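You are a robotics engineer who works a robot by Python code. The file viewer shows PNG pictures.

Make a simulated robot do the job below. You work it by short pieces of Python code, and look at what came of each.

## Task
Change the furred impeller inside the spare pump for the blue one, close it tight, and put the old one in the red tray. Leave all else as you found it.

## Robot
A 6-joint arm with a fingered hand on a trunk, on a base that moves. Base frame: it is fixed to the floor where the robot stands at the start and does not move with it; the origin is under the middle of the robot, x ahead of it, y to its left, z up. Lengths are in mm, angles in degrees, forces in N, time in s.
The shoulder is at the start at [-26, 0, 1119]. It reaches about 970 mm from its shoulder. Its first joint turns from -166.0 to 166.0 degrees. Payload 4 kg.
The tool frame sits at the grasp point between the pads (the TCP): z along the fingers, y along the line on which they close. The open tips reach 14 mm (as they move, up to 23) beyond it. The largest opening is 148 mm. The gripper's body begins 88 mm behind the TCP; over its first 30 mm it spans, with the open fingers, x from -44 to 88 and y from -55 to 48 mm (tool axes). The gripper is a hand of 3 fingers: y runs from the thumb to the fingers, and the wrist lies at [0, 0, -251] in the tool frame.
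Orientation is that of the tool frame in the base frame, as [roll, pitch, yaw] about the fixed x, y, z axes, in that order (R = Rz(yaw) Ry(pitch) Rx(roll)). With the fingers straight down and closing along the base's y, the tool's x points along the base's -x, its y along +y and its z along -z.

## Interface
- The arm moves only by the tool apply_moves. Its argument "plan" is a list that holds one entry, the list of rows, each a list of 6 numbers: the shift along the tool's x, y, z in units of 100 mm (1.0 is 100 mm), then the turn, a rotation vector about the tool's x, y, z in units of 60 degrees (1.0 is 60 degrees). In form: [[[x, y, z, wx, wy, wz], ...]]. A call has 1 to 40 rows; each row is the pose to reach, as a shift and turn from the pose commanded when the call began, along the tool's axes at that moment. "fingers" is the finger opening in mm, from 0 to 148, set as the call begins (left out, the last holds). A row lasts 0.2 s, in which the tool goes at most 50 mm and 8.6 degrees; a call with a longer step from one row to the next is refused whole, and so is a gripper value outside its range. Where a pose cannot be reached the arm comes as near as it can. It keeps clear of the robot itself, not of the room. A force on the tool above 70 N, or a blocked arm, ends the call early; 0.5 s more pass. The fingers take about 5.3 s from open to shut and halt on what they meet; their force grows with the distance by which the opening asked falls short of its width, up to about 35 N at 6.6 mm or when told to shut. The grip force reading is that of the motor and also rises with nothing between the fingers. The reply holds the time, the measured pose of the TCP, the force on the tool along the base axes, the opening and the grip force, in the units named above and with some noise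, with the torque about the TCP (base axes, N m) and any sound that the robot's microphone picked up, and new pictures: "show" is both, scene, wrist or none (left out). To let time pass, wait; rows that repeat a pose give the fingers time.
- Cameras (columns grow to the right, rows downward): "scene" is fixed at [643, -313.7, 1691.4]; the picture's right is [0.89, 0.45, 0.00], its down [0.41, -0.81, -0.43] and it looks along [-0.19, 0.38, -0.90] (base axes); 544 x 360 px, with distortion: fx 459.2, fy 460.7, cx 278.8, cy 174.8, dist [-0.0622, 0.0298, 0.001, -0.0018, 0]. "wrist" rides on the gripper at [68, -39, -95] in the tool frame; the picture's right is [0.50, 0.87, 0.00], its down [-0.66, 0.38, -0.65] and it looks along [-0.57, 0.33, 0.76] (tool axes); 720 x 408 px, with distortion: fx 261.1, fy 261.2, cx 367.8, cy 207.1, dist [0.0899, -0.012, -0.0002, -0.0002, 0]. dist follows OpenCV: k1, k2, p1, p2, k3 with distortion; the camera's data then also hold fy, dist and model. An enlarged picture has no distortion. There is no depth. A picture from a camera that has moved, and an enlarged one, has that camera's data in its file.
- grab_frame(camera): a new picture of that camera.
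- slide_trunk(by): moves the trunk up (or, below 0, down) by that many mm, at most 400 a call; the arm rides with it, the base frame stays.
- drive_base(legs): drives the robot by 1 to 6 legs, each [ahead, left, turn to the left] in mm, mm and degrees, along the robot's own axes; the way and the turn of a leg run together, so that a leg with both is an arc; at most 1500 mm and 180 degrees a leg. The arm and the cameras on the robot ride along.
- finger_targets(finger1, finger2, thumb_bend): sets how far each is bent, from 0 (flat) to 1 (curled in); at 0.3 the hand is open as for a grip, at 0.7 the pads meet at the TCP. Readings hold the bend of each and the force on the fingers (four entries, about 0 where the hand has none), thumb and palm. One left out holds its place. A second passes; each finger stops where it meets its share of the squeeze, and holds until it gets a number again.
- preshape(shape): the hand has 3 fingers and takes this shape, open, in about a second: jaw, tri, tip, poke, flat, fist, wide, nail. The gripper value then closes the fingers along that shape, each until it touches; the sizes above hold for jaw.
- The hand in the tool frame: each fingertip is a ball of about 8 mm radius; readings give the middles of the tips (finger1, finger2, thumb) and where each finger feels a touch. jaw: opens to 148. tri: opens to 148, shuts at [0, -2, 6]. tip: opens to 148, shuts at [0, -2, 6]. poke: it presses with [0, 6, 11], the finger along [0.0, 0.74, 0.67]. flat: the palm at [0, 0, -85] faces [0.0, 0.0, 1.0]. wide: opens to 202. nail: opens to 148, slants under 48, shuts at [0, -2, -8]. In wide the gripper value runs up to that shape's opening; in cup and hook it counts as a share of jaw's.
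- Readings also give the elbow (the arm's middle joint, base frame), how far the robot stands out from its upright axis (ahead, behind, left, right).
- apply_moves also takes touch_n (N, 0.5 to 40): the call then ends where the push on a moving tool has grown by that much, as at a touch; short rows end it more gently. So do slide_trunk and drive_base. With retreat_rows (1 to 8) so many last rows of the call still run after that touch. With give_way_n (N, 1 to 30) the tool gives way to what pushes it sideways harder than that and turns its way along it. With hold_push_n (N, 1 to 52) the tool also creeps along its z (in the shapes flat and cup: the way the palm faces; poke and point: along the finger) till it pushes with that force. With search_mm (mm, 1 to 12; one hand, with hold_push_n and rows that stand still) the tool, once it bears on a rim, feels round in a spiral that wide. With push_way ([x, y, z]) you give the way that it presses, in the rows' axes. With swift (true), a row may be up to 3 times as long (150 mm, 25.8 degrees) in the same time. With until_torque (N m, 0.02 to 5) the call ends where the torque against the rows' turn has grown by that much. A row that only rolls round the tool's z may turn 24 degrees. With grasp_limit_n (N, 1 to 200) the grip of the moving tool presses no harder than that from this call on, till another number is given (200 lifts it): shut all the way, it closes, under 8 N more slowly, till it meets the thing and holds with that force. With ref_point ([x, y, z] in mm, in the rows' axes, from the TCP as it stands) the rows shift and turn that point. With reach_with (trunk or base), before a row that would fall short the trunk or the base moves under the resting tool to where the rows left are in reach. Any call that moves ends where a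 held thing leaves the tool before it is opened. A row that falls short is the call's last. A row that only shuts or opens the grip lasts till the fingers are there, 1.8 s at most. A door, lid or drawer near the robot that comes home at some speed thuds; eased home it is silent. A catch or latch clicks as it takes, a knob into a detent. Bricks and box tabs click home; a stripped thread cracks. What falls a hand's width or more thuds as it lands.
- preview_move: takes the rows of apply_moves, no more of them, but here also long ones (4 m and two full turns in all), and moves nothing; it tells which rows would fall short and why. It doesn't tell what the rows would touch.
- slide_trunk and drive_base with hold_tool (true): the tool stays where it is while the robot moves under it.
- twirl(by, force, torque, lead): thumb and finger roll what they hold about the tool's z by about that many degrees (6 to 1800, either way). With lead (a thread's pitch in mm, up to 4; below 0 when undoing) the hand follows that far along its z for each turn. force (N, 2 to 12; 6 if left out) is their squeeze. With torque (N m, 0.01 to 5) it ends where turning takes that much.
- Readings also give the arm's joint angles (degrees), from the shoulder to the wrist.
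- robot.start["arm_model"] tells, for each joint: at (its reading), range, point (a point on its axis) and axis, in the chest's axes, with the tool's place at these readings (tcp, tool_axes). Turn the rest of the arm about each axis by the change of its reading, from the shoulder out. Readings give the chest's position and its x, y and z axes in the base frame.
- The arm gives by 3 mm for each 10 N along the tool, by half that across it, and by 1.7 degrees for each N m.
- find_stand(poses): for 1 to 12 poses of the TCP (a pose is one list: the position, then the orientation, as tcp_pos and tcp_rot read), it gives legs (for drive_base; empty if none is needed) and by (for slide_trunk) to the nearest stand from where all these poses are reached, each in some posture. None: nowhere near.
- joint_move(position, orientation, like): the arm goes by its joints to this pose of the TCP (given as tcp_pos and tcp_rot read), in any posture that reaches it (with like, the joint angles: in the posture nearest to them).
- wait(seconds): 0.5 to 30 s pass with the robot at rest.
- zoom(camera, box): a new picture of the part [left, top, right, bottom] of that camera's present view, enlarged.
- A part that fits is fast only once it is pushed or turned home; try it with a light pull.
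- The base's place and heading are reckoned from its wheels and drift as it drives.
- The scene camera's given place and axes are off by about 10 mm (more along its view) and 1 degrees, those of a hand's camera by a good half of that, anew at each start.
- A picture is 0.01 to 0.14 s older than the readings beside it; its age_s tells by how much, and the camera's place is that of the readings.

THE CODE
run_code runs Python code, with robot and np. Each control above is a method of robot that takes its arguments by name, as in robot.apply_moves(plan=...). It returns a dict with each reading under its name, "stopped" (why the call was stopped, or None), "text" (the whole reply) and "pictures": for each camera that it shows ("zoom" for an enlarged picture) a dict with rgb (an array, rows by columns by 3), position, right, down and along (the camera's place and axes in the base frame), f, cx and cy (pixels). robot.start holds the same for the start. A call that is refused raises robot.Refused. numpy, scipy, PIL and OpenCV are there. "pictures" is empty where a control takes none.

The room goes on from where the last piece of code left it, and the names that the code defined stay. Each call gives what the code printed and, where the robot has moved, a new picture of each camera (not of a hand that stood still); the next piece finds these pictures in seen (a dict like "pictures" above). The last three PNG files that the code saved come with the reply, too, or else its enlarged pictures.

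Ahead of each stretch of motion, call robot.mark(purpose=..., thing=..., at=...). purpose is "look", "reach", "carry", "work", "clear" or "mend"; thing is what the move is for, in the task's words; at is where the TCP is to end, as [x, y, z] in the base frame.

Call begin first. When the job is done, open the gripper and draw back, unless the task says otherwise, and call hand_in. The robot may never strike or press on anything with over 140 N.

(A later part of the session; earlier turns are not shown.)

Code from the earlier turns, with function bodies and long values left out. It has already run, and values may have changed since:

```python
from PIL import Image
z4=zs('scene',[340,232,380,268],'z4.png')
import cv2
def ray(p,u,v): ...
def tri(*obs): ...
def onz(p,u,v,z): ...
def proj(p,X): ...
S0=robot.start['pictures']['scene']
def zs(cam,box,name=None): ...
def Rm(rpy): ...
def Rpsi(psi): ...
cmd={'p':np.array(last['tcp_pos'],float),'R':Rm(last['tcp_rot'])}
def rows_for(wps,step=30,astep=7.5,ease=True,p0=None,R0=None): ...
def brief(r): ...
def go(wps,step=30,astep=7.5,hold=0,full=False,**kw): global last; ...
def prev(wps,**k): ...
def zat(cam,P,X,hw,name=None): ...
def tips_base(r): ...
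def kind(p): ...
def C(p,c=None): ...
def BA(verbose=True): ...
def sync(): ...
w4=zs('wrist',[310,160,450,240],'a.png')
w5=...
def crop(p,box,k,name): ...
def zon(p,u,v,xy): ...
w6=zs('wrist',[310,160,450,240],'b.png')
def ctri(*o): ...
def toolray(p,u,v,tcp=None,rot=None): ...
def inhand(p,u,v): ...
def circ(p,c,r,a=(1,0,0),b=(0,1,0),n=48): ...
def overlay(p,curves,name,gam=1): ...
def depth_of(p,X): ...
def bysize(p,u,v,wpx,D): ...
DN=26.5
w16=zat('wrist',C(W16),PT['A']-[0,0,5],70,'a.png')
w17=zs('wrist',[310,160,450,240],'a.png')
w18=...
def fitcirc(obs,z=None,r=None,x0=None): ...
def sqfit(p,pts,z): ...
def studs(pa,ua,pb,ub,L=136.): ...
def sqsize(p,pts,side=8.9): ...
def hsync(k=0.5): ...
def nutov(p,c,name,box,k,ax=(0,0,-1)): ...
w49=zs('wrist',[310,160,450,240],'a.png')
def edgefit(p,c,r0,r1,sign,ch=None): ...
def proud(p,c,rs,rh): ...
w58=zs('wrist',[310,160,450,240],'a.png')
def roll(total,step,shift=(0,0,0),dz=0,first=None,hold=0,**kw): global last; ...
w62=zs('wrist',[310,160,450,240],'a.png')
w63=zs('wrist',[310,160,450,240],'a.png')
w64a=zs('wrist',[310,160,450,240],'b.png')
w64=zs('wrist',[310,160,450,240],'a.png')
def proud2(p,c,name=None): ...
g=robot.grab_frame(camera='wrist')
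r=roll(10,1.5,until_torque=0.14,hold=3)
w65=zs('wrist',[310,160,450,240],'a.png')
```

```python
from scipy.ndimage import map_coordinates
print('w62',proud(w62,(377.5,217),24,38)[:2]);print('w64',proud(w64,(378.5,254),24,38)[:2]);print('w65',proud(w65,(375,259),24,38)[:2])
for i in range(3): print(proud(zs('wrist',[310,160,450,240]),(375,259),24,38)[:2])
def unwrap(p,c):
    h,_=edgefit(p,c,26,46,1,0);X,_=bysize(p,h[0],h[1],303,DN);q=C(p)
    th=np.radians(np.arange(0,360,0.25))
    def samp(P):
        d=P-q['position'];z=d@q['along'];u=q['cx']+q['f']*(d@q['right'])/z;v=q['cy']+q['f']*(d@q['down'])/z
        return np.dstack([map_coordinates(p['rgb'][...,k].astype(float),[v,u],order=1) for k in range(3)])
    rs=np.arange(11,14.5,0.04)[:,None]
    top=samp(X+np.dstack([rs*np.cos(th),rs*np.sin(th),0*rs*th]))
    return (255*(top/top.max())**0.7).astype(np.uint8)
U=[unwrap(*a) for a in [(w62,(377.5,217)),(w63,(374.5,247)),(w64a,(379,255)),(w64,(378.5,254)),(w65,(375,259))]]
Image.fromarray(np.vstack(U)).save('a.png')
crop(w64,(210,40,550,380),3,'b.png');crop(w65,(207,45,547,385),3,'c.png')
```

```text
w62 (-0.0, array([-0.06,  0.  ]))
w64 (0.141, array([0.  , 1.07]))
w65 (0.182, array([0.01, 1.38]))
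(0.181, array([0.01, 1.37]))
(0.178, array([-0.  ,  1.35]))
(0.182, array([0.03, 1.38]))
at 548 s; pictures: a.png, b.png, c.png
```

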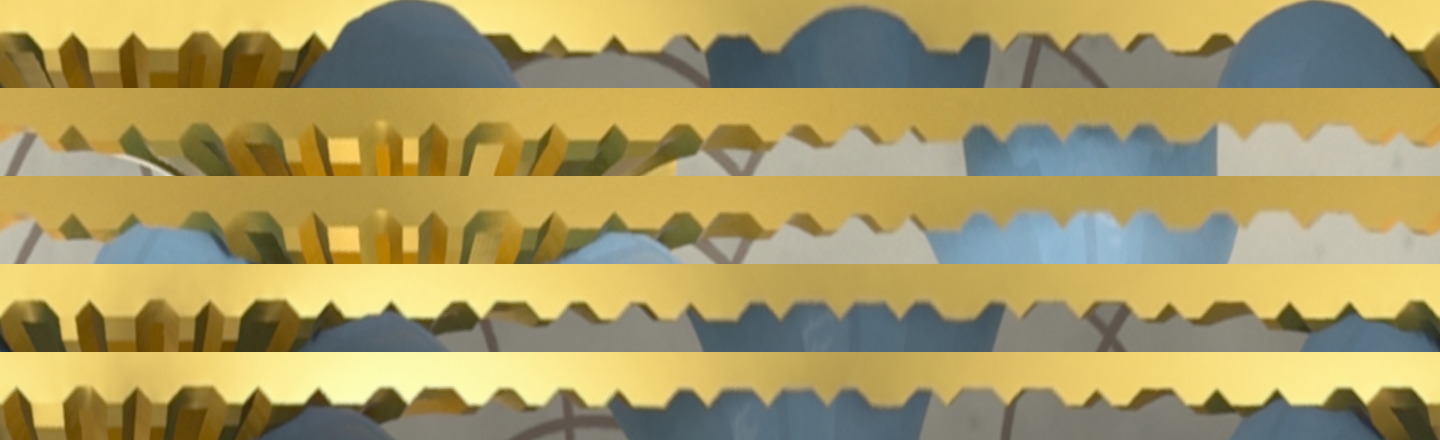

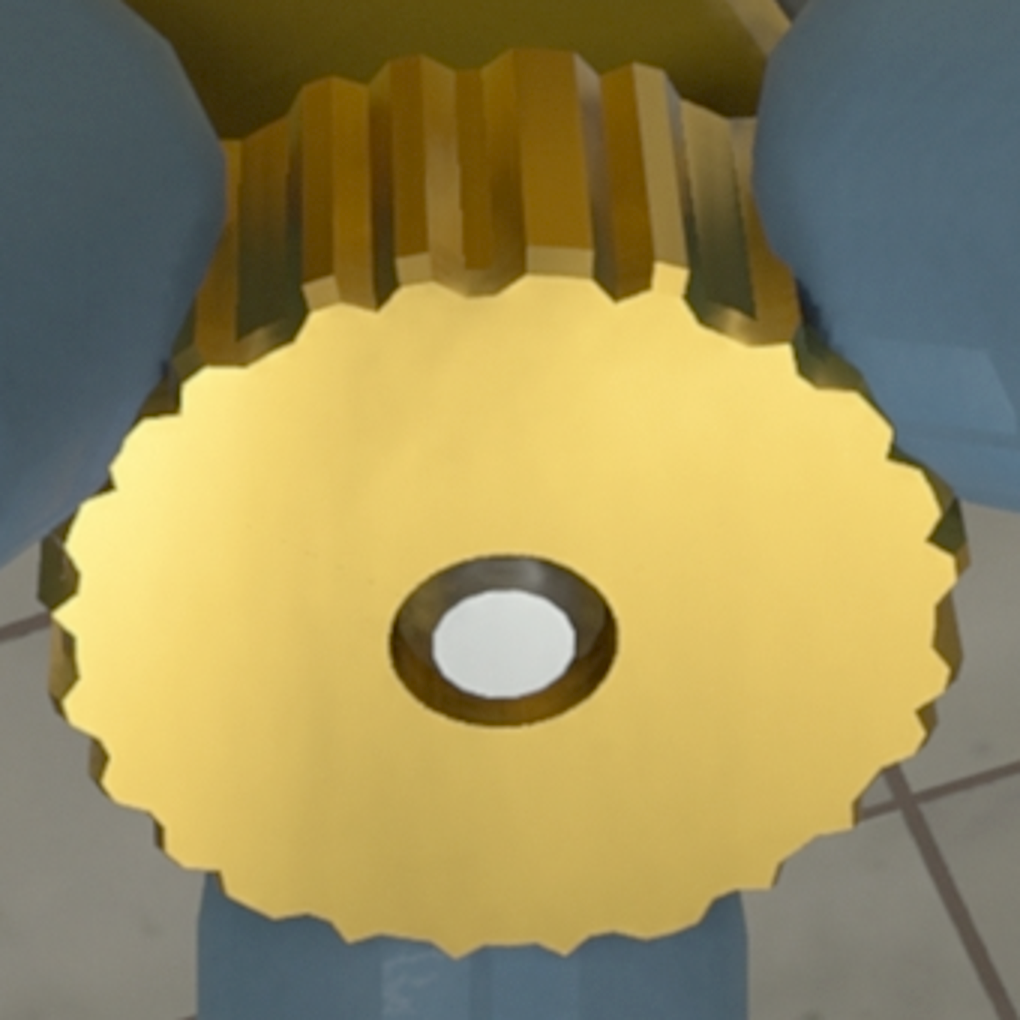

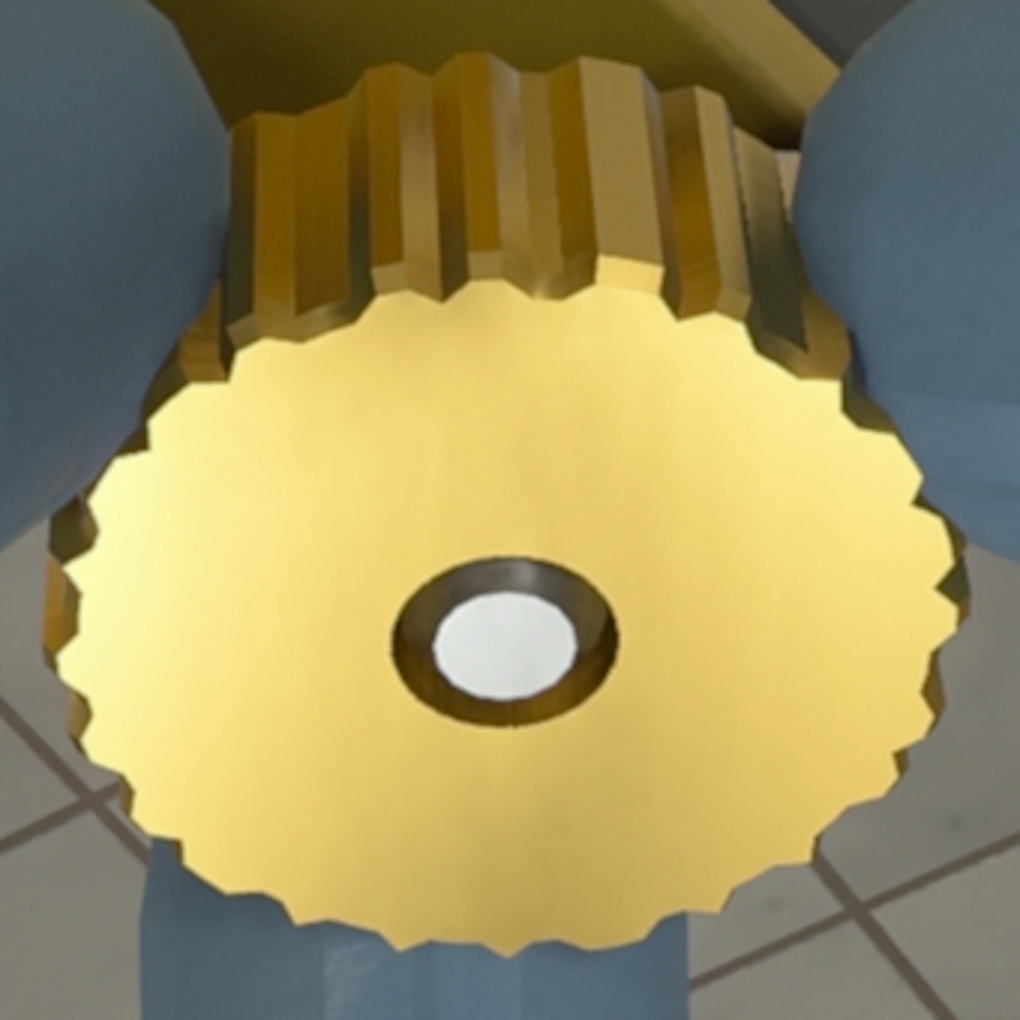

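```python
r=go([(cmd['p'],cmd['R'])],fingers=29)
w66a=zs('wrist',[310,160,450,240],'b.png')
sync()
r=go([([670.3,-66.2,958.2],-114)],astep=8)
w66=zs('wrist',[310,160,450,240],'a.png')
```

```text
{'stopped': None, 'time_s': 548.7, 'tcp_pos': [671.1, -66.1, 957.6], 'tcp_rot': [-180.0, 0.0, -6.0], 'ft_force': [-0.5, -0.4, -0.3], 'torque': [0.01, 0.0, 0.01], 'gripper_width': 27.5, 'grasp_force': 0.0, 'finger forces': [0.0, 0.0, 0.0, 0.0, 0.0, 0.0], 'fingertips': [[19.7, 11.6, 6.1], [-20.4, 10.8, 6.3], [0.2, -23.2, 6.4]], 'joint angles': [44.2, 45.7, 0.0, 63.9, 6.3, 64.7, 49.5]}
{'stopped': None, 'time_s': 551.3, 'tcp_pos': [669.8, -67.8, 959.0], 'tcp_rot': [180.0, -0.1, 65.9], 'ft_force': [-0.3, -0.3, 0.2], 'torque': [-0.01, -0.05, 0.01], 'gripper_width': 27.7, 'grasp_force': 0.1, 'finger forces': [0.0, 0.1, 0.0, 0.1, 0.0, 0.0], 'fingertips': [[20.2, 10.7, 5.7], [-20.4, 10.8, 6.3], [0.2, -23.2, 6.4]], 'joint angles': [44.3, 45.7, 0.0, 64.0, 6.4, 64.7, -22.6]}
at 551 s; pictures: scene, wrist, b.png, a.png
```

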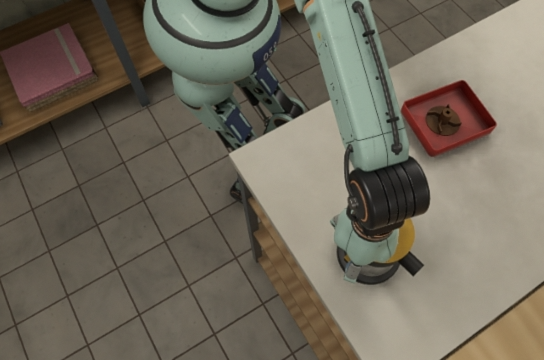

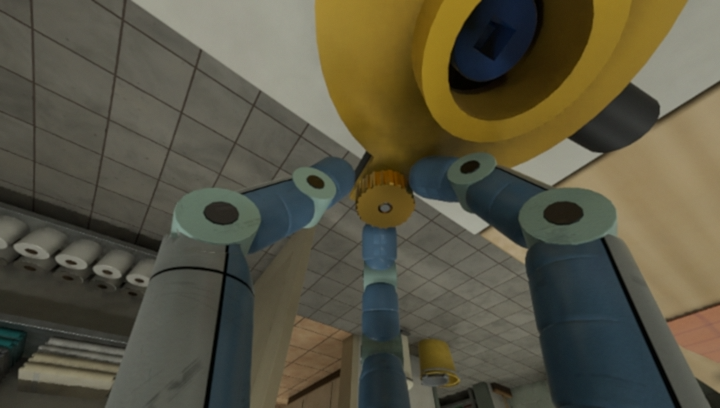

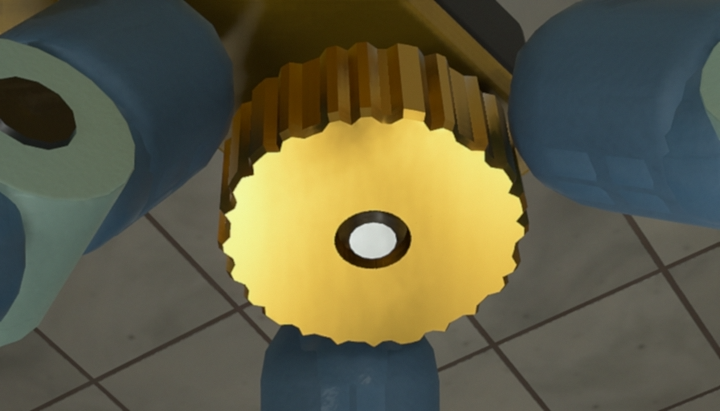

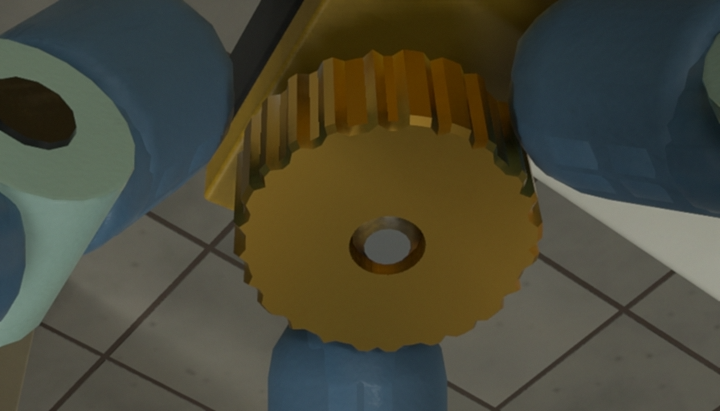

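```python
r=go([(cmd['p']+[0.8,0.3,-0.3],cmd['R'])],hold=3,fingers=0,grasp_limit_n=12)
w67a=zs('wrist',[310,160,450,240],'b.png')
if r['gripper_width']>18 and np.linalg.norm(r['ft_force'])<6:
    r=roll(58,2.5,until_torque=0.2,hold=2)
w67=zs('wrist',[310,160,450,240],'a.png')
s67=zs('scene',[325,180,445,290],'c.png')
```

```text
{'stopped': None, 'time_s': 552.6, 'tcp_pos': [669.7, -66.1, 957.4], 'tcp_rot': [179.9, -0.2, 65.8], 'ft_force': [-0.2, -1.0, 0.4], 'torque': [0.0, -0.02, -0.01], 'gripper_width': 22.2, 'grasp_force': 12.0, 'finger forces': [10.2, 10.6, 0.1, 0.0, 10.9, 0.1], 'fingertips': [[16.1, 10.3, 6.2], [-16.1, 8.6, 5.8], [-0.1, -16.3, 5.5]], 'joint angles': [44.3, 45.8, 0.0, 63.9, 6.4, 64.7, -22.4]}
every row is in reach
time_s: 560.7
tcp_pos: [668.7, -64.1, 957.3]
tcp_rot: [-179.9, -0.1, 16.5]
ft_force: [-2.3, 2.5, -0.4]
torque: [-0.01, -0.02, 0.15]
gripper_width: 22.0
grasp_force: 11.7
shape: tip
bend: [0.63, 0.65, 0.65]
finger forces: [12.9, 9.4, 0.1, 0.1, 10.2, 0.1]
fingertips: [[18.2, 8.6, 6.2], [-15.1, 9.7, 5.2], [0.2, -16.0, 5.3]]
touch: [[14.1, 5.7, 6.3], [-8.7, 7.2, 5.0], [0.4, -10.5, 4.3]]
joint angles: [44.2, 45.5, 0.0, 64.5, 6.2, 64.5, 26.9]
elbow: [438.6, 169.4, 1323.4]
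joints allow a turn about the tool's z of: [140.0, -200.0]
trunk travel left (down, up): [-269.0, 47.0]
robot x, y, heading: [223.1, 375.3, 0.4]
stands out: [523.0, 282.0, 357.0, 497.0]
chest position: [170.2, 374.0, 1123.9]
chest axes: [[0.9905, 0.0012, -0.1378], [-0.0012, 1.0, -0.0002], [0.1378, 0.0003, 0.9905]]
stopped in row 22: the torque grew by the amount asked; the commanded pose is now the measured one
at 561 s; pictures: scene, wrist, b.png, a.png, c.png
```

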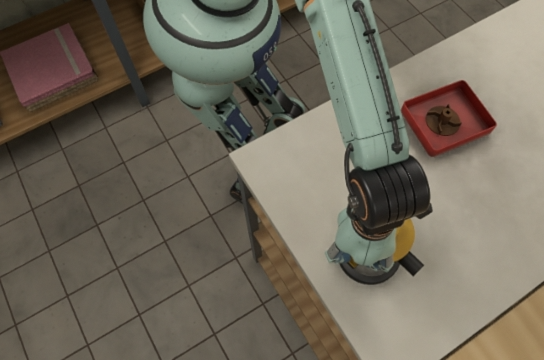

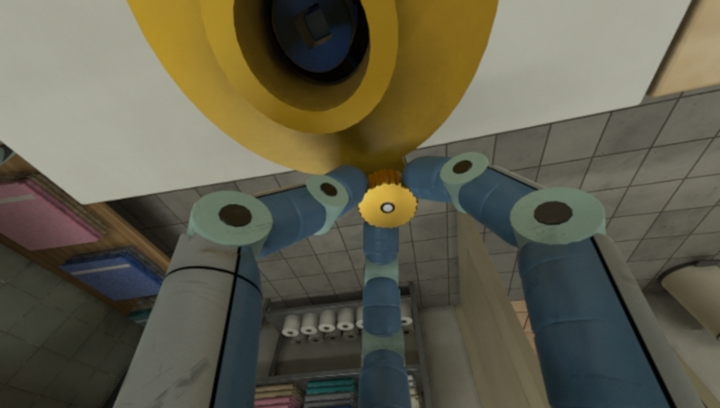

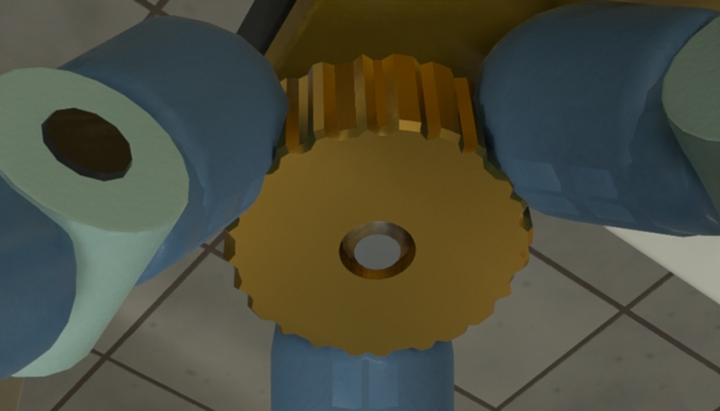

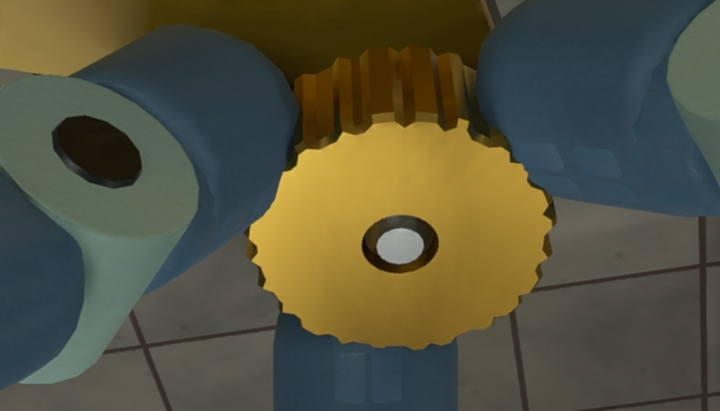

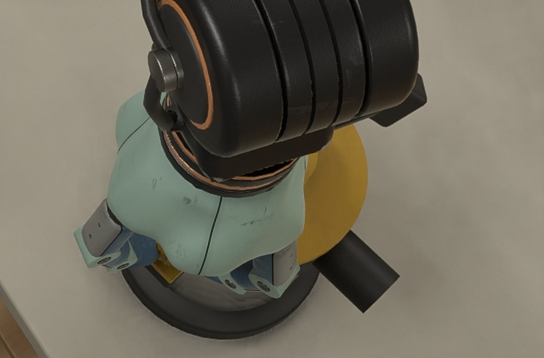

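```python
print(proud(w67,(400,244),24,38)[:2])
robot.mark(purpose="clear",thing="second cover nut of the pump",at=[670,-66,1000])
r=go([(cmd['p'],cmd['R'])],fingers=36)
w68=zs('wrist',[310,160,450,240],'b.png')
sync()
robot.mark(purpose="reach",thing="first cover nut of the pump",at=[721.3,59.8,958])
r=go([([cmd['p'][0],cmd['p'][1],1005],-164),([721.3,59.8,1005],-174),([721.3,59.8,980],-174)],step=25)
W69=robot.grab_frame(camera='wrist')['pictures']['wrist']
w69=zat('wrist',C(W69),[721.3,59.8,953],70,'a.png')
s69=zs('scene',[337,238,377,274],'c.png')
```

```text
(0.272, array([0.07, 2.06]))
{'stopped': None, 'time_s': 561.6, 'tcp_pos': [669.0, -64.6, 957.3], 'tcp_rot': [-179.8, 0.0, 16.1], 'ft_force': [-0.6, 0.1, 0.4], 'torque': [-0.01, 0.0, -0.02], 'gripper_width': 37.1, 'grasp_force': 0.0, 'finger forces': [0.0, 0.0, 0.1, 0.1, 0.0, 0.0], 'fingertips': [[23.3, 13.1, 5.7], [-21.5, 13.2, 6.4], [-0.4, -25.9, 6.5]], 'joint angles': [44.2, 45.6, 0.0, 64.3, 6.2, 64.6, 27.3]}
{'stopped': None, 'time_s': 563.9, 'tcp_pos': [721.5, 58.5, 979.0], 'tcp_rot': [179.9, 0.2, 6.1], 'ft_force': [0.8, -0.4, -1.2], 'torque': [-0.03, 0.03, 0.0], 'gripper_width': 36.8, 'grasp_force': 0.0, 'finger forces': [0.0, 0.0, 0.0, 0.0, 0.1, 0.0], 'fingertips': [[23.3, 13.1, 5.7], [-23.1, 13.4, 4.6], [-0.4, -25.9, 6.5]], 'joint angles': [32.1, 37.4, 0.0, 74.1, 4.5, 61.8, 49.9]}
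at 564 s; pictures: scene, wrist, b.png, a.png, c.png
```

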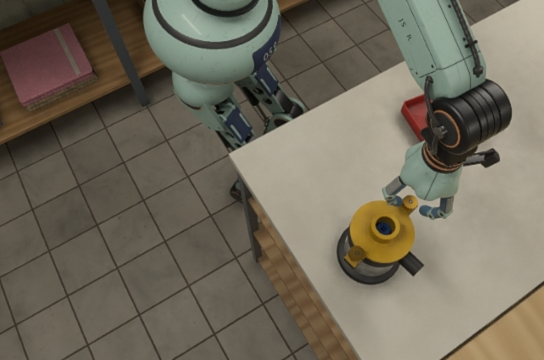

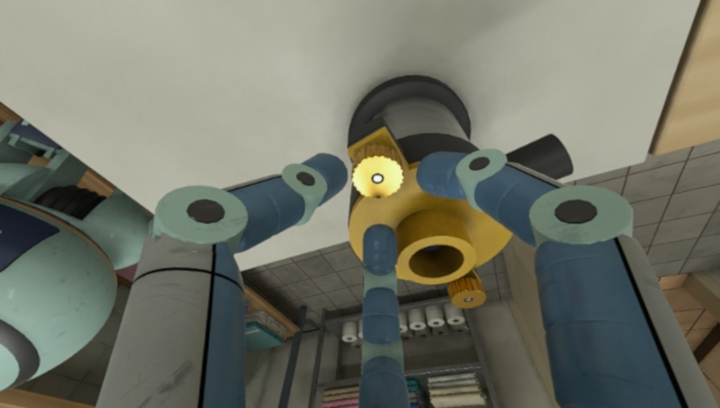

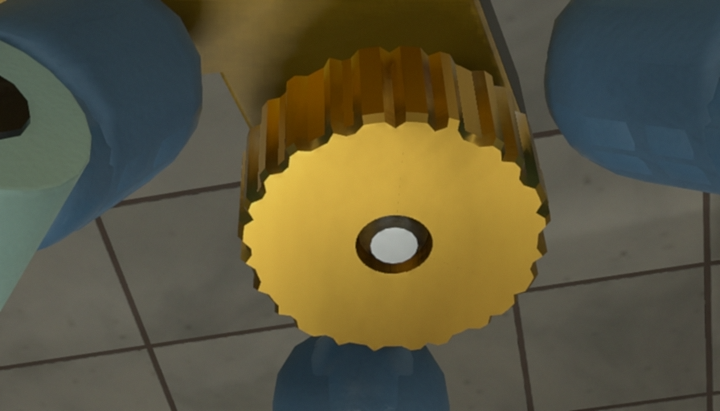

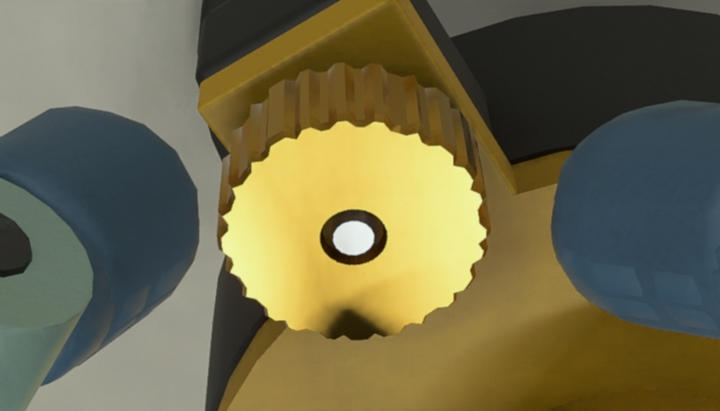

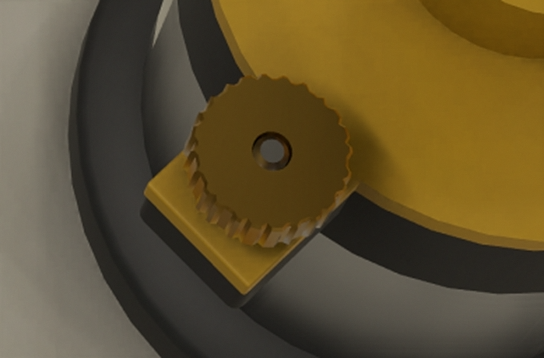

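```python
print('A released',proud(w68,(394,244),24,38)[:2],'B',proud(w69,(353.5,237),21,33)[:2])
X,_=bysize(w69,353.5,237,266,DN);c=onz(C(w69),353.5,237,958.4);print(X,c)
hsync()
r=go([([c[0],c[1],958.2],-174)],step=10,fingers=33)
w70a=zs('wrist',[310,160,450,240],'b.png')
```

```text
A released (0.148, array([0.05, 1.1 ])) B (0.163, array([-0.03,  0.95]))
[719.934  59.945 957.211] [720.565  60.466 958.4  ]
{'stopped': None, 'time_s': 565.0, 'tcp_pos': [721.4, 59.3, 959.5], 'tcp_rot': [179.9, -0.2, 6.1], 'ft_force': [0.2, 0.0, 0.4], 'torque': [0.03, -0.01, -0.01], 'gripper_width': 32.5, 'grasp_force': 0.1, 'finger forces': [0.1, 0.0, 0.1, 0.1, 0.1, 0.1], 'fingertips': [[21.2, 11.6, 5.7], [-21.3, 11.9, 5.5], [0.3, -24.1, 5.5]], 'joint angles': [32.1, 38.5, 0.0, 75.8, 5.1, 58.8, 49.4]}
at 565 s; pictures: scene, wrist, b.png
```

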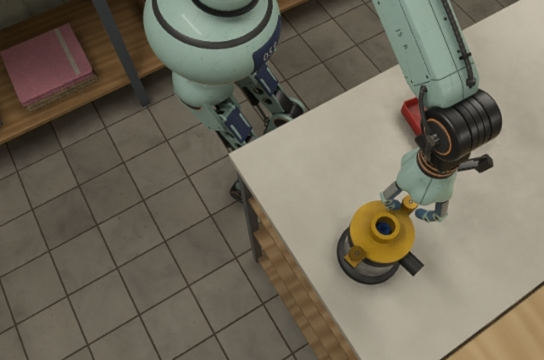

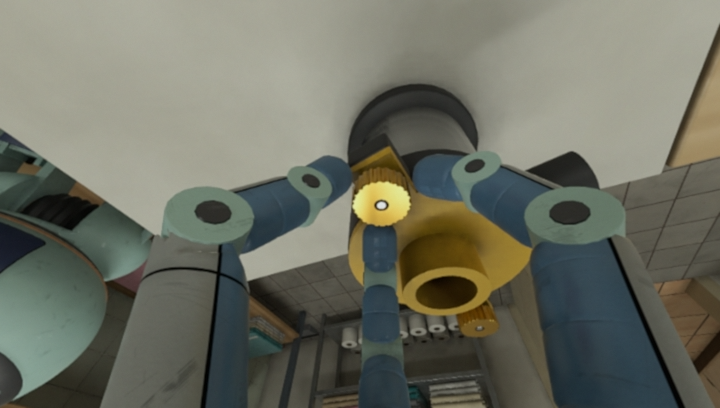

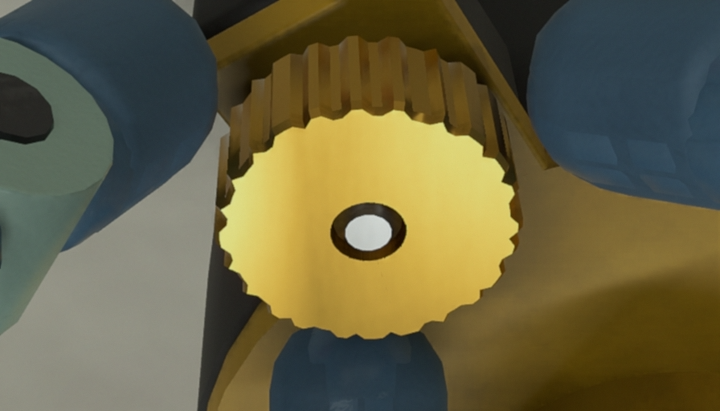

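```python
for n,p,c in [('w58',w58,(377.5,255)),('w63',w63,(374.5,247)),('w66a',w66a,(373,239.5)),('w66',w66,(387.5,245)),('w68',w68,(394,244)),('w70a',w70a,(368.5,231.5))]: print(n,proud(p,c,24,38)[:4],proud2(p,c)[0])
print('A scene',proud(s69,(272,150),12,20),proud(z4,(263,158),12,20))
U=[unwrap(*a) for a in [(w65,(375,259)),(w66a,(373,239.5)),(w66,(387.5,245)),(w67a,(377.5,250)),(w67,(400,244)),(w68,(394,244))]]
Image.fromarray(np.vstack(U)).save('a.png')
```

```text
w58 (-0.406, array([-0.32, -3.08]), array([35. , 46.6]), array([57.9, 76.7])) -0.431
w63 (0.002, array([-0.09,  0.02]), array([35.3, 46.7]), array([57.9, 76.6])) -0.035
w66a (0.144, array([-0.02,  1.08]), array([36. , 47.3]), array([58. , 76.6])) 0.099
w66 (0.119, array([-0.06,  0.9 ]), array([35.3, 46.6]), array([57.6, 76.6])) 0.075
w68 (0.148, array([0.05, 1.1 ]), array([35.9, 47.4]), array([58.1, 77. ])) -0.141
w70a (0.148, array([0.03, 1.08]), array([35.9, 46.9]), array([58., 76.])) 0.104
A scene (0.203, array([ 0.16, -0.36]), array([22.7, 24.9]), array([38., 41.]), array([673.076, -66.368, 958.4  ])) (0.087, array([ 0.04, -0.18]), array([22.8, 24.7]), array([37.5, 40.8]), array([672.965, -56.6  , 958.4  ]))
at 565 s; pictures: a.png
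```

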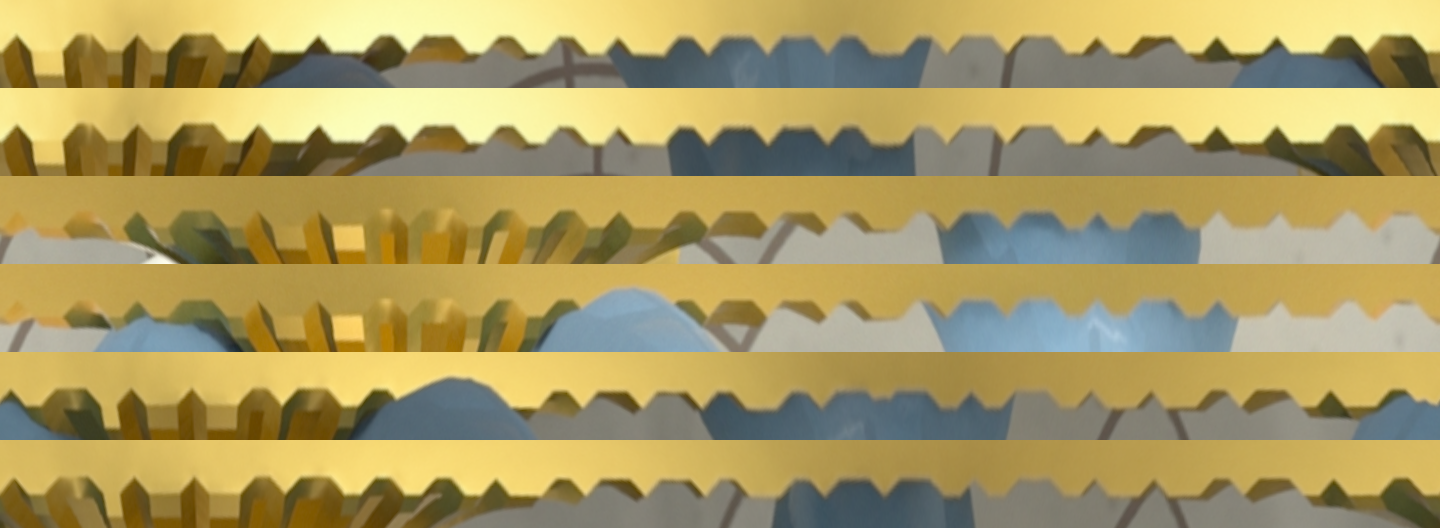

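```python
print('w5',proud(w5,(366,235),23,38)[:4],proud2(w5,(366,234)))
h=edgefit(w5,(367,241),22,46,1,0);print(h)
def unwrap2(p,h):
    X,_=bysize(p,h[0],h[1],303,DN);q=C(p)
    th=np.radians(np.arange(0,360,0.25));rs=np.arange(11,14.5,0.04)[:,None]
    P=X+np.dstack([rs*np.cos(th),rs*np.sin(th),0*rs*th])
    d=P-q['position'];z=d@q['along'];u=q['cx']+q['f']*(d@q['right'])/z;v=q['cy']+q['f']*(d@q['down'])/z
    top=np.dstack([map_coordinates(p['rgb'][...,k].astype(float),[v,u],order=1) for k in range(3)])
    return (255*(top/top.max())**0.7).astype(np.uint8)
U=[unwrap2(*a) for a in [(w4,(363.7,238.5)),(w5,(366.4,240.6)),(w6,(374,239)),(w49,(374,252.5)),(w70a,(368.2,231.2))]]
Image.fromarray(np.vstack(U)).save('a.png')
U=[unwrap2(*a) for a in [(w17,(366.6,230.3)),(w18,(376.5,239)),(w58,(377,256.8)),(w63,(374.5,247.2)),(w68,(393.6,243.7))]]
Image.fromarray(np.vstack(U)).save('b.png')
```

```text
w5 (0.017, array([-0.98,  0.19]), array([34.6, 46.1]), array([73., 77.])) (-0.478, array([365.7, 233.7]), array([366.1, 237.2]), array([32.8, 43. ]), array([66.6, 74.5]))
(array([366.239, 241.083]), array([56.364, 76.727]))
at 565 s; pictures: a.png, b.png
```

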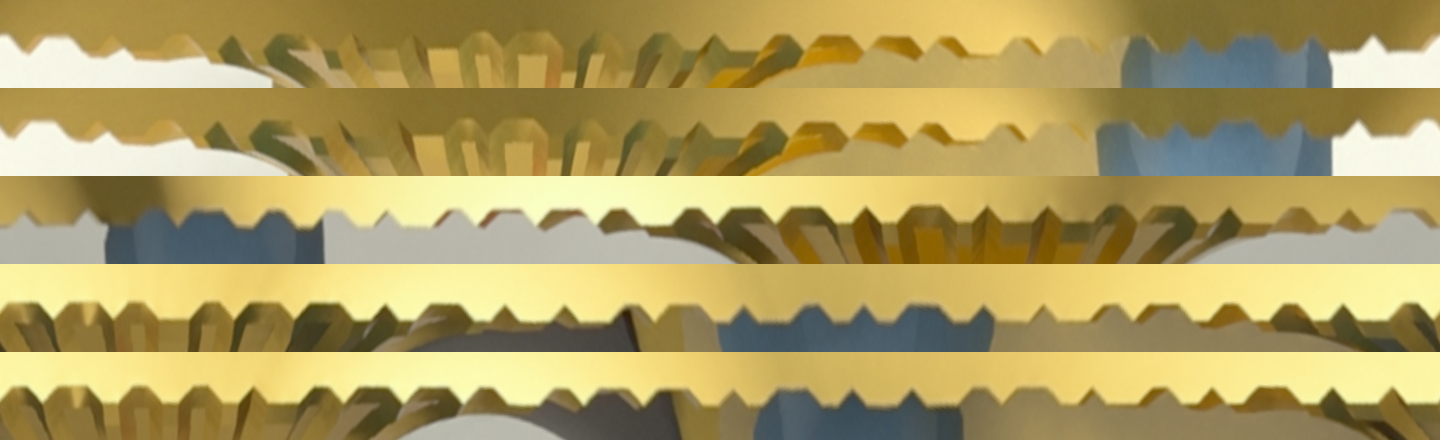

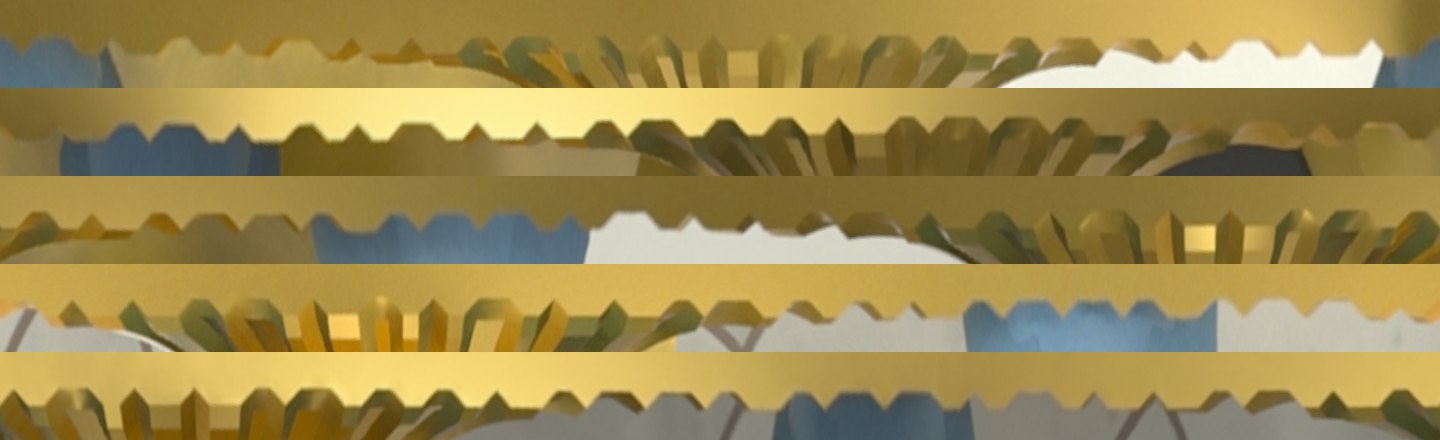

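```python
robot.mark(purpose="work",thing="first cover nut of the pump",at=[721,60,958])
print(bysize(w70a,368.2,231.2,303,DN))
sync()
r=go([([721.0,59.8,958.2],cmd['R'])],hold=4,fingers=0,grasp_limit_n=12)
w71a=zs('wrist',[310,160,450,240],'b.png')
if r['gripper_width']>18 and np.linalg.norm(r['ft_force'])<6:
    r=roll(56,2.5,until_torque=0.2,hold=2)
w71=zs('wrist',[310,160,450,240],'a.png')
s71=zs('scene',[325,180,445,290],'c.png')
```

```text
(array([720.975,  59.829, 959.336]), array([-0.367, -0.571,  0.162]))
{'stopped': None, 'time_s': 566.4, 'tcp_pos': [721.1, 61.1, 956.6], 'tcp_rot': [179.9, -0.2, 6.1], 'ft_force': [-0.1, -0.6, 0.3], 'torque': [-0.02, 0.01, 0.0], 'gripper_width': 21.6, 'grasp_force': 8.5, 'finger forces': [7.9, 6.2, 0.1, 0.1, 6.9, 0.0], 'fingertips': [[16.7, 10.0, 5.4], [-16.4, 8.6, 5.6], [-0.1, -17.5, 5.5]], 'joint angles': [32.0, 38.5, 0.0, 76.1, 5.1, 58.5, 49.4]}
every row is in reach
time_s: 568.9
tcp_pos: [718.9, 59.7, 956.3]
tcp_rot: [-179.8, -0.2, -8.4]
ft_force: [-0.5, 1.1, 0.2]
torque: [0.06, 0.0, 0.22]
gripper_width: 22.1
grasp_force: 11.8
shape: tip
bend: [0.64, 0.66, 0.64]
finger forces: [13.0, 8.0, 0.1, 0.0, 12.3, 0.0]
fingertips: [[18.3, 7.3, 5.4], [-13.4, 9.6, 5.7], [-0.1, -17.5, 5.5]]
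touch: [[13.0, 6.7, 5.9], [-8.6, 6.5, 5.1], [0.7, -13.2, 5.5]]
joint angles: [32.1, 38.6, 0.0, 76.1, 5.3, 58.7, 63.9]
elbow: [457.1, 233.9, 1354.9]
joints allow a turn about the tool's z of: [100.0, -230.0]
trunk travel left (down, up): [-269.0, 47.0]
robot x, y, heading: [223.1, 375.2, 0.4]
stands out: [594.0, 282.0, 357.0, 371.0]
chest position: [170.3, 373.8, 1123.9]
chest axes: [[0.9904, 0.0011, -0.1379], [-0.0011, 1.0, 0.0], [0.1379, 0.0002, 0.9904]]
stopped in row 7: the torque grew by the amount asked; the commanded pose is now the measured one
at 569 s; pictures: scene, wrist, b.png, a.png, c.png
```

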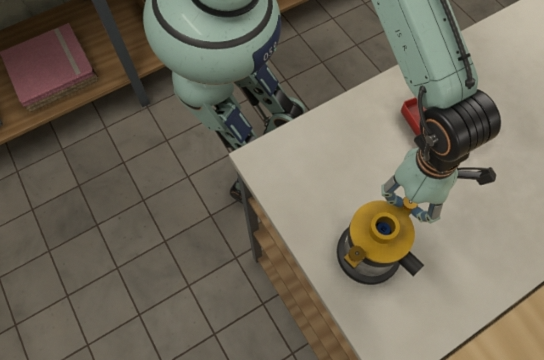

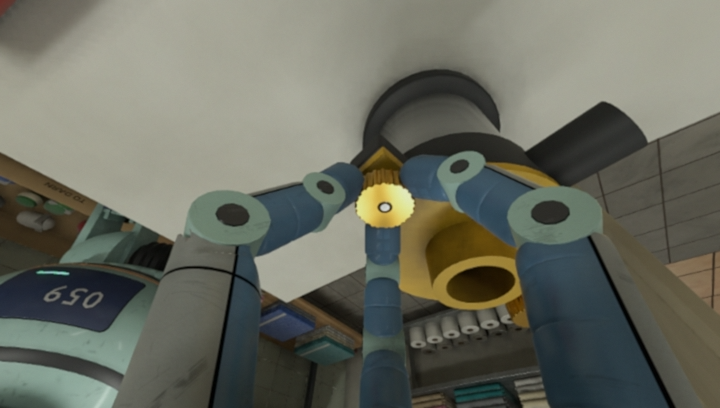

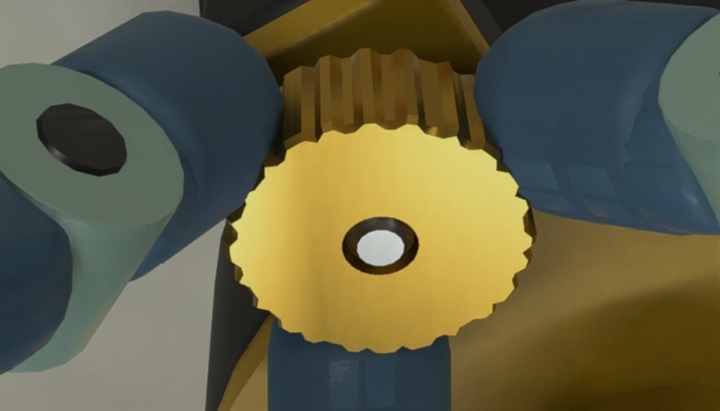

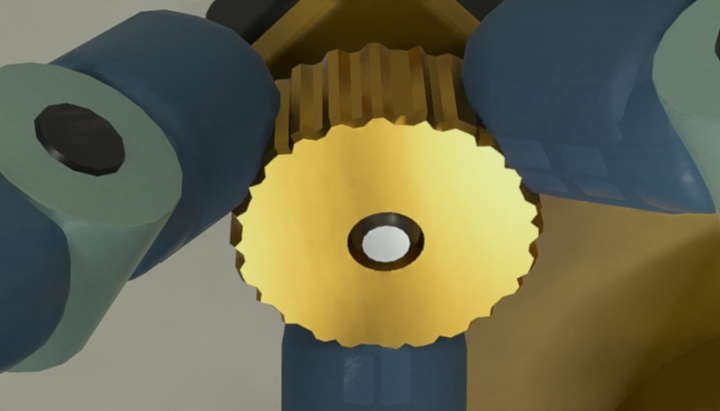

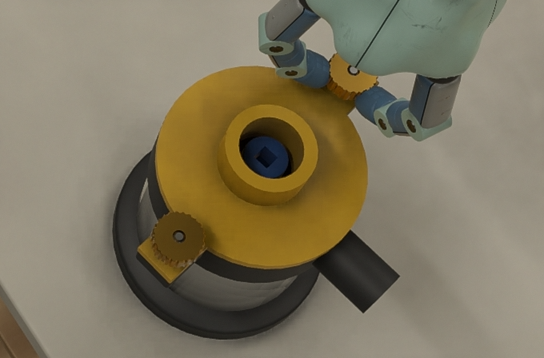

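```python
U=[unwrap2(*a) for a in [(w49,(374,252.5)),(w70a,(368.2,231.2)),(w71,(385.5,241)),(w68,(393.6,243.7)),(w66a,(372.5,239))]]
Image.fromarray(np.vstack(U)).save('a.png')
from scipy.ndimage import gaussian_filter1d
def prof(u):
    u=u.astype(float);ref=u[4:14].mean(0);dd=np.linalg.norm(u-ref,axis=2)
    k=np.argmax(dd[14:]>28,axis=0).astype(float);k=np.clip(k,10,50)
    return gaussian_filter1d(k,1.5,mode='wrap')-gaussian_filter1d(k,60,mode='wrap')
P=[prof(u) for u in U]
def best(a,b):
    cc=np.array([np.corrcoef(np.roll(a,-s),b)[0,1] for s in range(1440)])
    pk=[s for s in range(1440) if cc[s]>=cc[s-1] and cc[s]>=cc[(s+1)%1440]];pk.sort(key=lambda s:-cc[s]);return [(s/4,round(cc[s],2)) for s in pk[:4]]
print('B w49->w70a',best(P[0],P[1]));print('B w70a->w71',best(P[1],P[2]));print('A w66a->w68',best(P[4],P[3]))
```

```text
B w49->w70a [(272.75, np.float64(0.99)), (62.75, np.float64(0.7)), (122.75, np.float64(0.7)), (212.75, np.float64(0.68))]
B w70a->w71 [(0.5, np.float64(0.99)), (150.5, np.float64(0.67)), (210.5, np.float64(0.67)), (300.5, np.float64(0.65))]
A w66a->w68 [(30.75, np.float64(0.97)), (240.75, np.float64(0.67)), (330.75, np.float64(0.65)), (180.75, np.float64(0.64))]
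at 569 s; pictures: a.png
```

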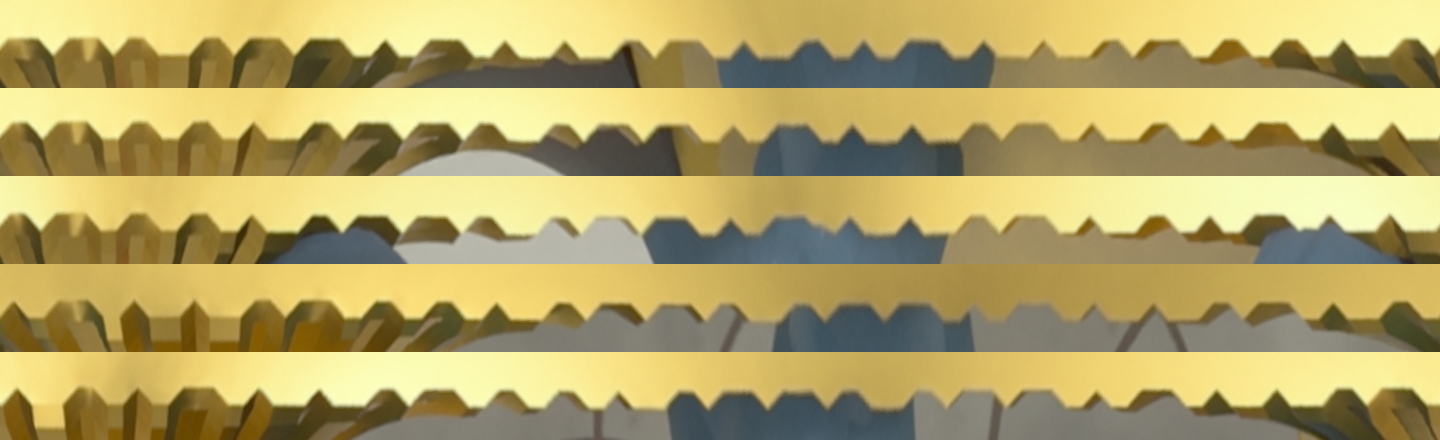

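```python
robot.mark(purpose="clear",thing="spare pump",at=[630,190,1110])
r=go([(cmd['p'],cmd['R'])],fingers=36)
sync()
r=go([([720,60,1030],cmd['R']),([630,190,1110],cmd['R'])],step=28)
f1=zs('scene',[325,180,445,290],'a.png')
f2=zs('scene',[390,70,505,165],'b.png')
Wf=robot.grab_frame(camera='wrist')['pictures']['wrist']
f3=zat('wrist',C(Wf),[697,-3,930],110,'c.png')
Sf=robot.grab_frame(camera='scene')['pictures']['scene']
def redc(p):
    a=p['rgb'].astype(float);m=(a[...,0]>1.9*a[...,1])&(a[...,0]>60);m[:,:380]=0;y,x=np.nonzero(m);return x.min(),x.max(),y.min(),y.max()
print(redc(S0),redc(Sf))
```

```text
{'stopped': None, 'time_s': 570.0, 'tcp_pos': [719.1, 59.7, 956.2], 'tcp_rot': [-179.7, 0.0, -8.8], 'ft_force': [0.7, 0.3, 0.3], 'torque': [-0.04, 0.01, -0.01], 'gripper_width': 36.5, 'grasp_force': 0.0, 'finger forces': [0.0, 0.0, 0.0, 0.1, 0.0, 0.0], 'fingertips': [[22.5, 12.5, 5.8], [-21.4, 12.7, 4.7], [-0.3, -24.9, 6.4]], 'joint angles': [32.1, 38.6, 0.0, 76.1, 5.3, 58.7, 64.2]}
{'stopped': None, 'time_s': 572.5, 'tcp_pos': [631.6, 192.3, 1109.7], 'tcp_rot': [-179.8, -0.1, -8.8], 'ft_force': [0.4, 0.8, 0.8], 'torque': [-0.01, 0.0, -0.01], 'gripper_width': 35.4, 'grasp_force': 0.1, 'finger forces': [0.0, 0.0, 0.0, 0.0, 0.0, 0.0], 'fingertips': [[23.0, 13.5, 6.4], [-21.7, 12.5, 5.5], [-0.3, -24.9, 6.4]], 'joint angles': [25.1, 8.5, 0.0, 98.8, 4.0, 65.4, 72.3]}
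(np.int64(401), np.int64(494), np.int64(81), np.int64(155)) (np.int64(402), np.int64(495), np.int64(81), np.int64(155))
at 572 s; pictures: scene, wrist, a.png, b.png, c.png
```

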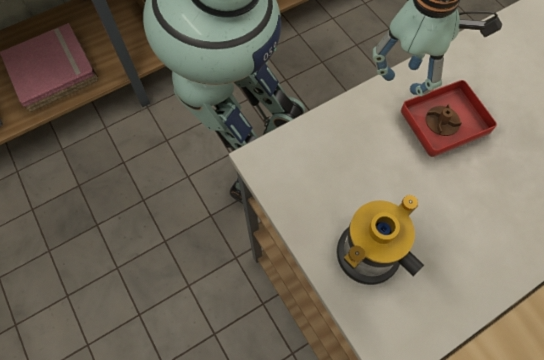

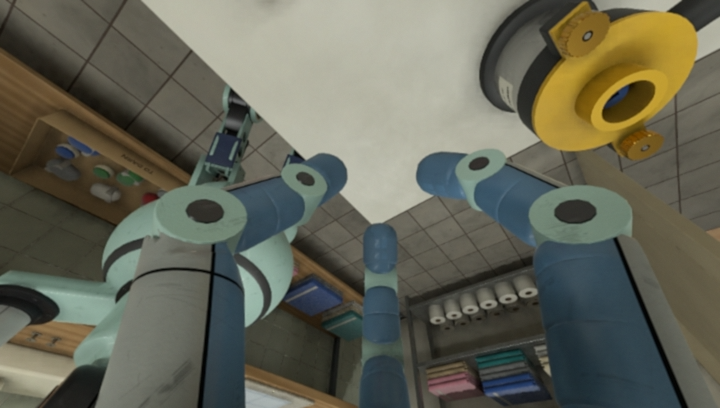

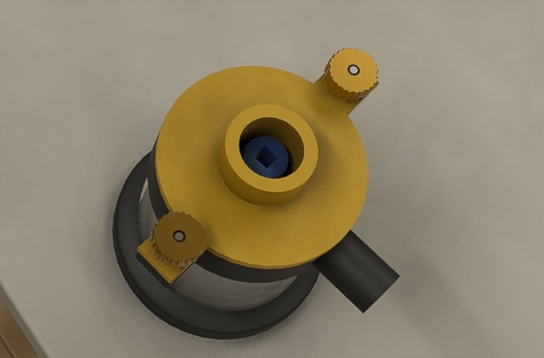

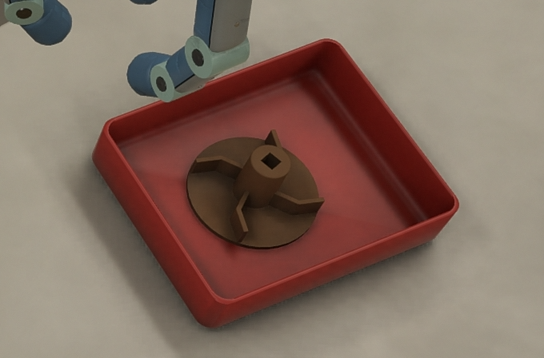

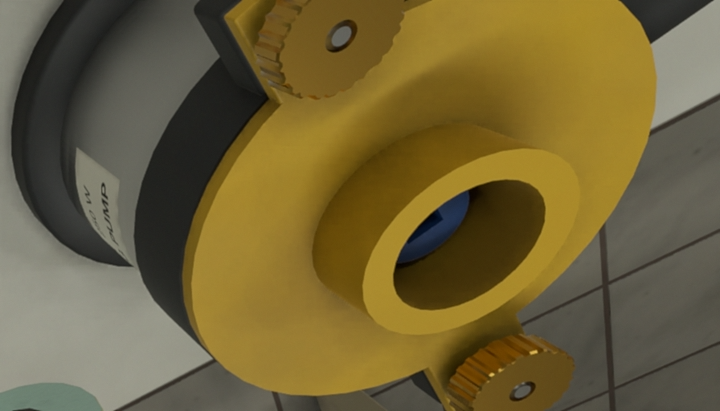

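Request:
hand_in()

```text
Handed in.
```

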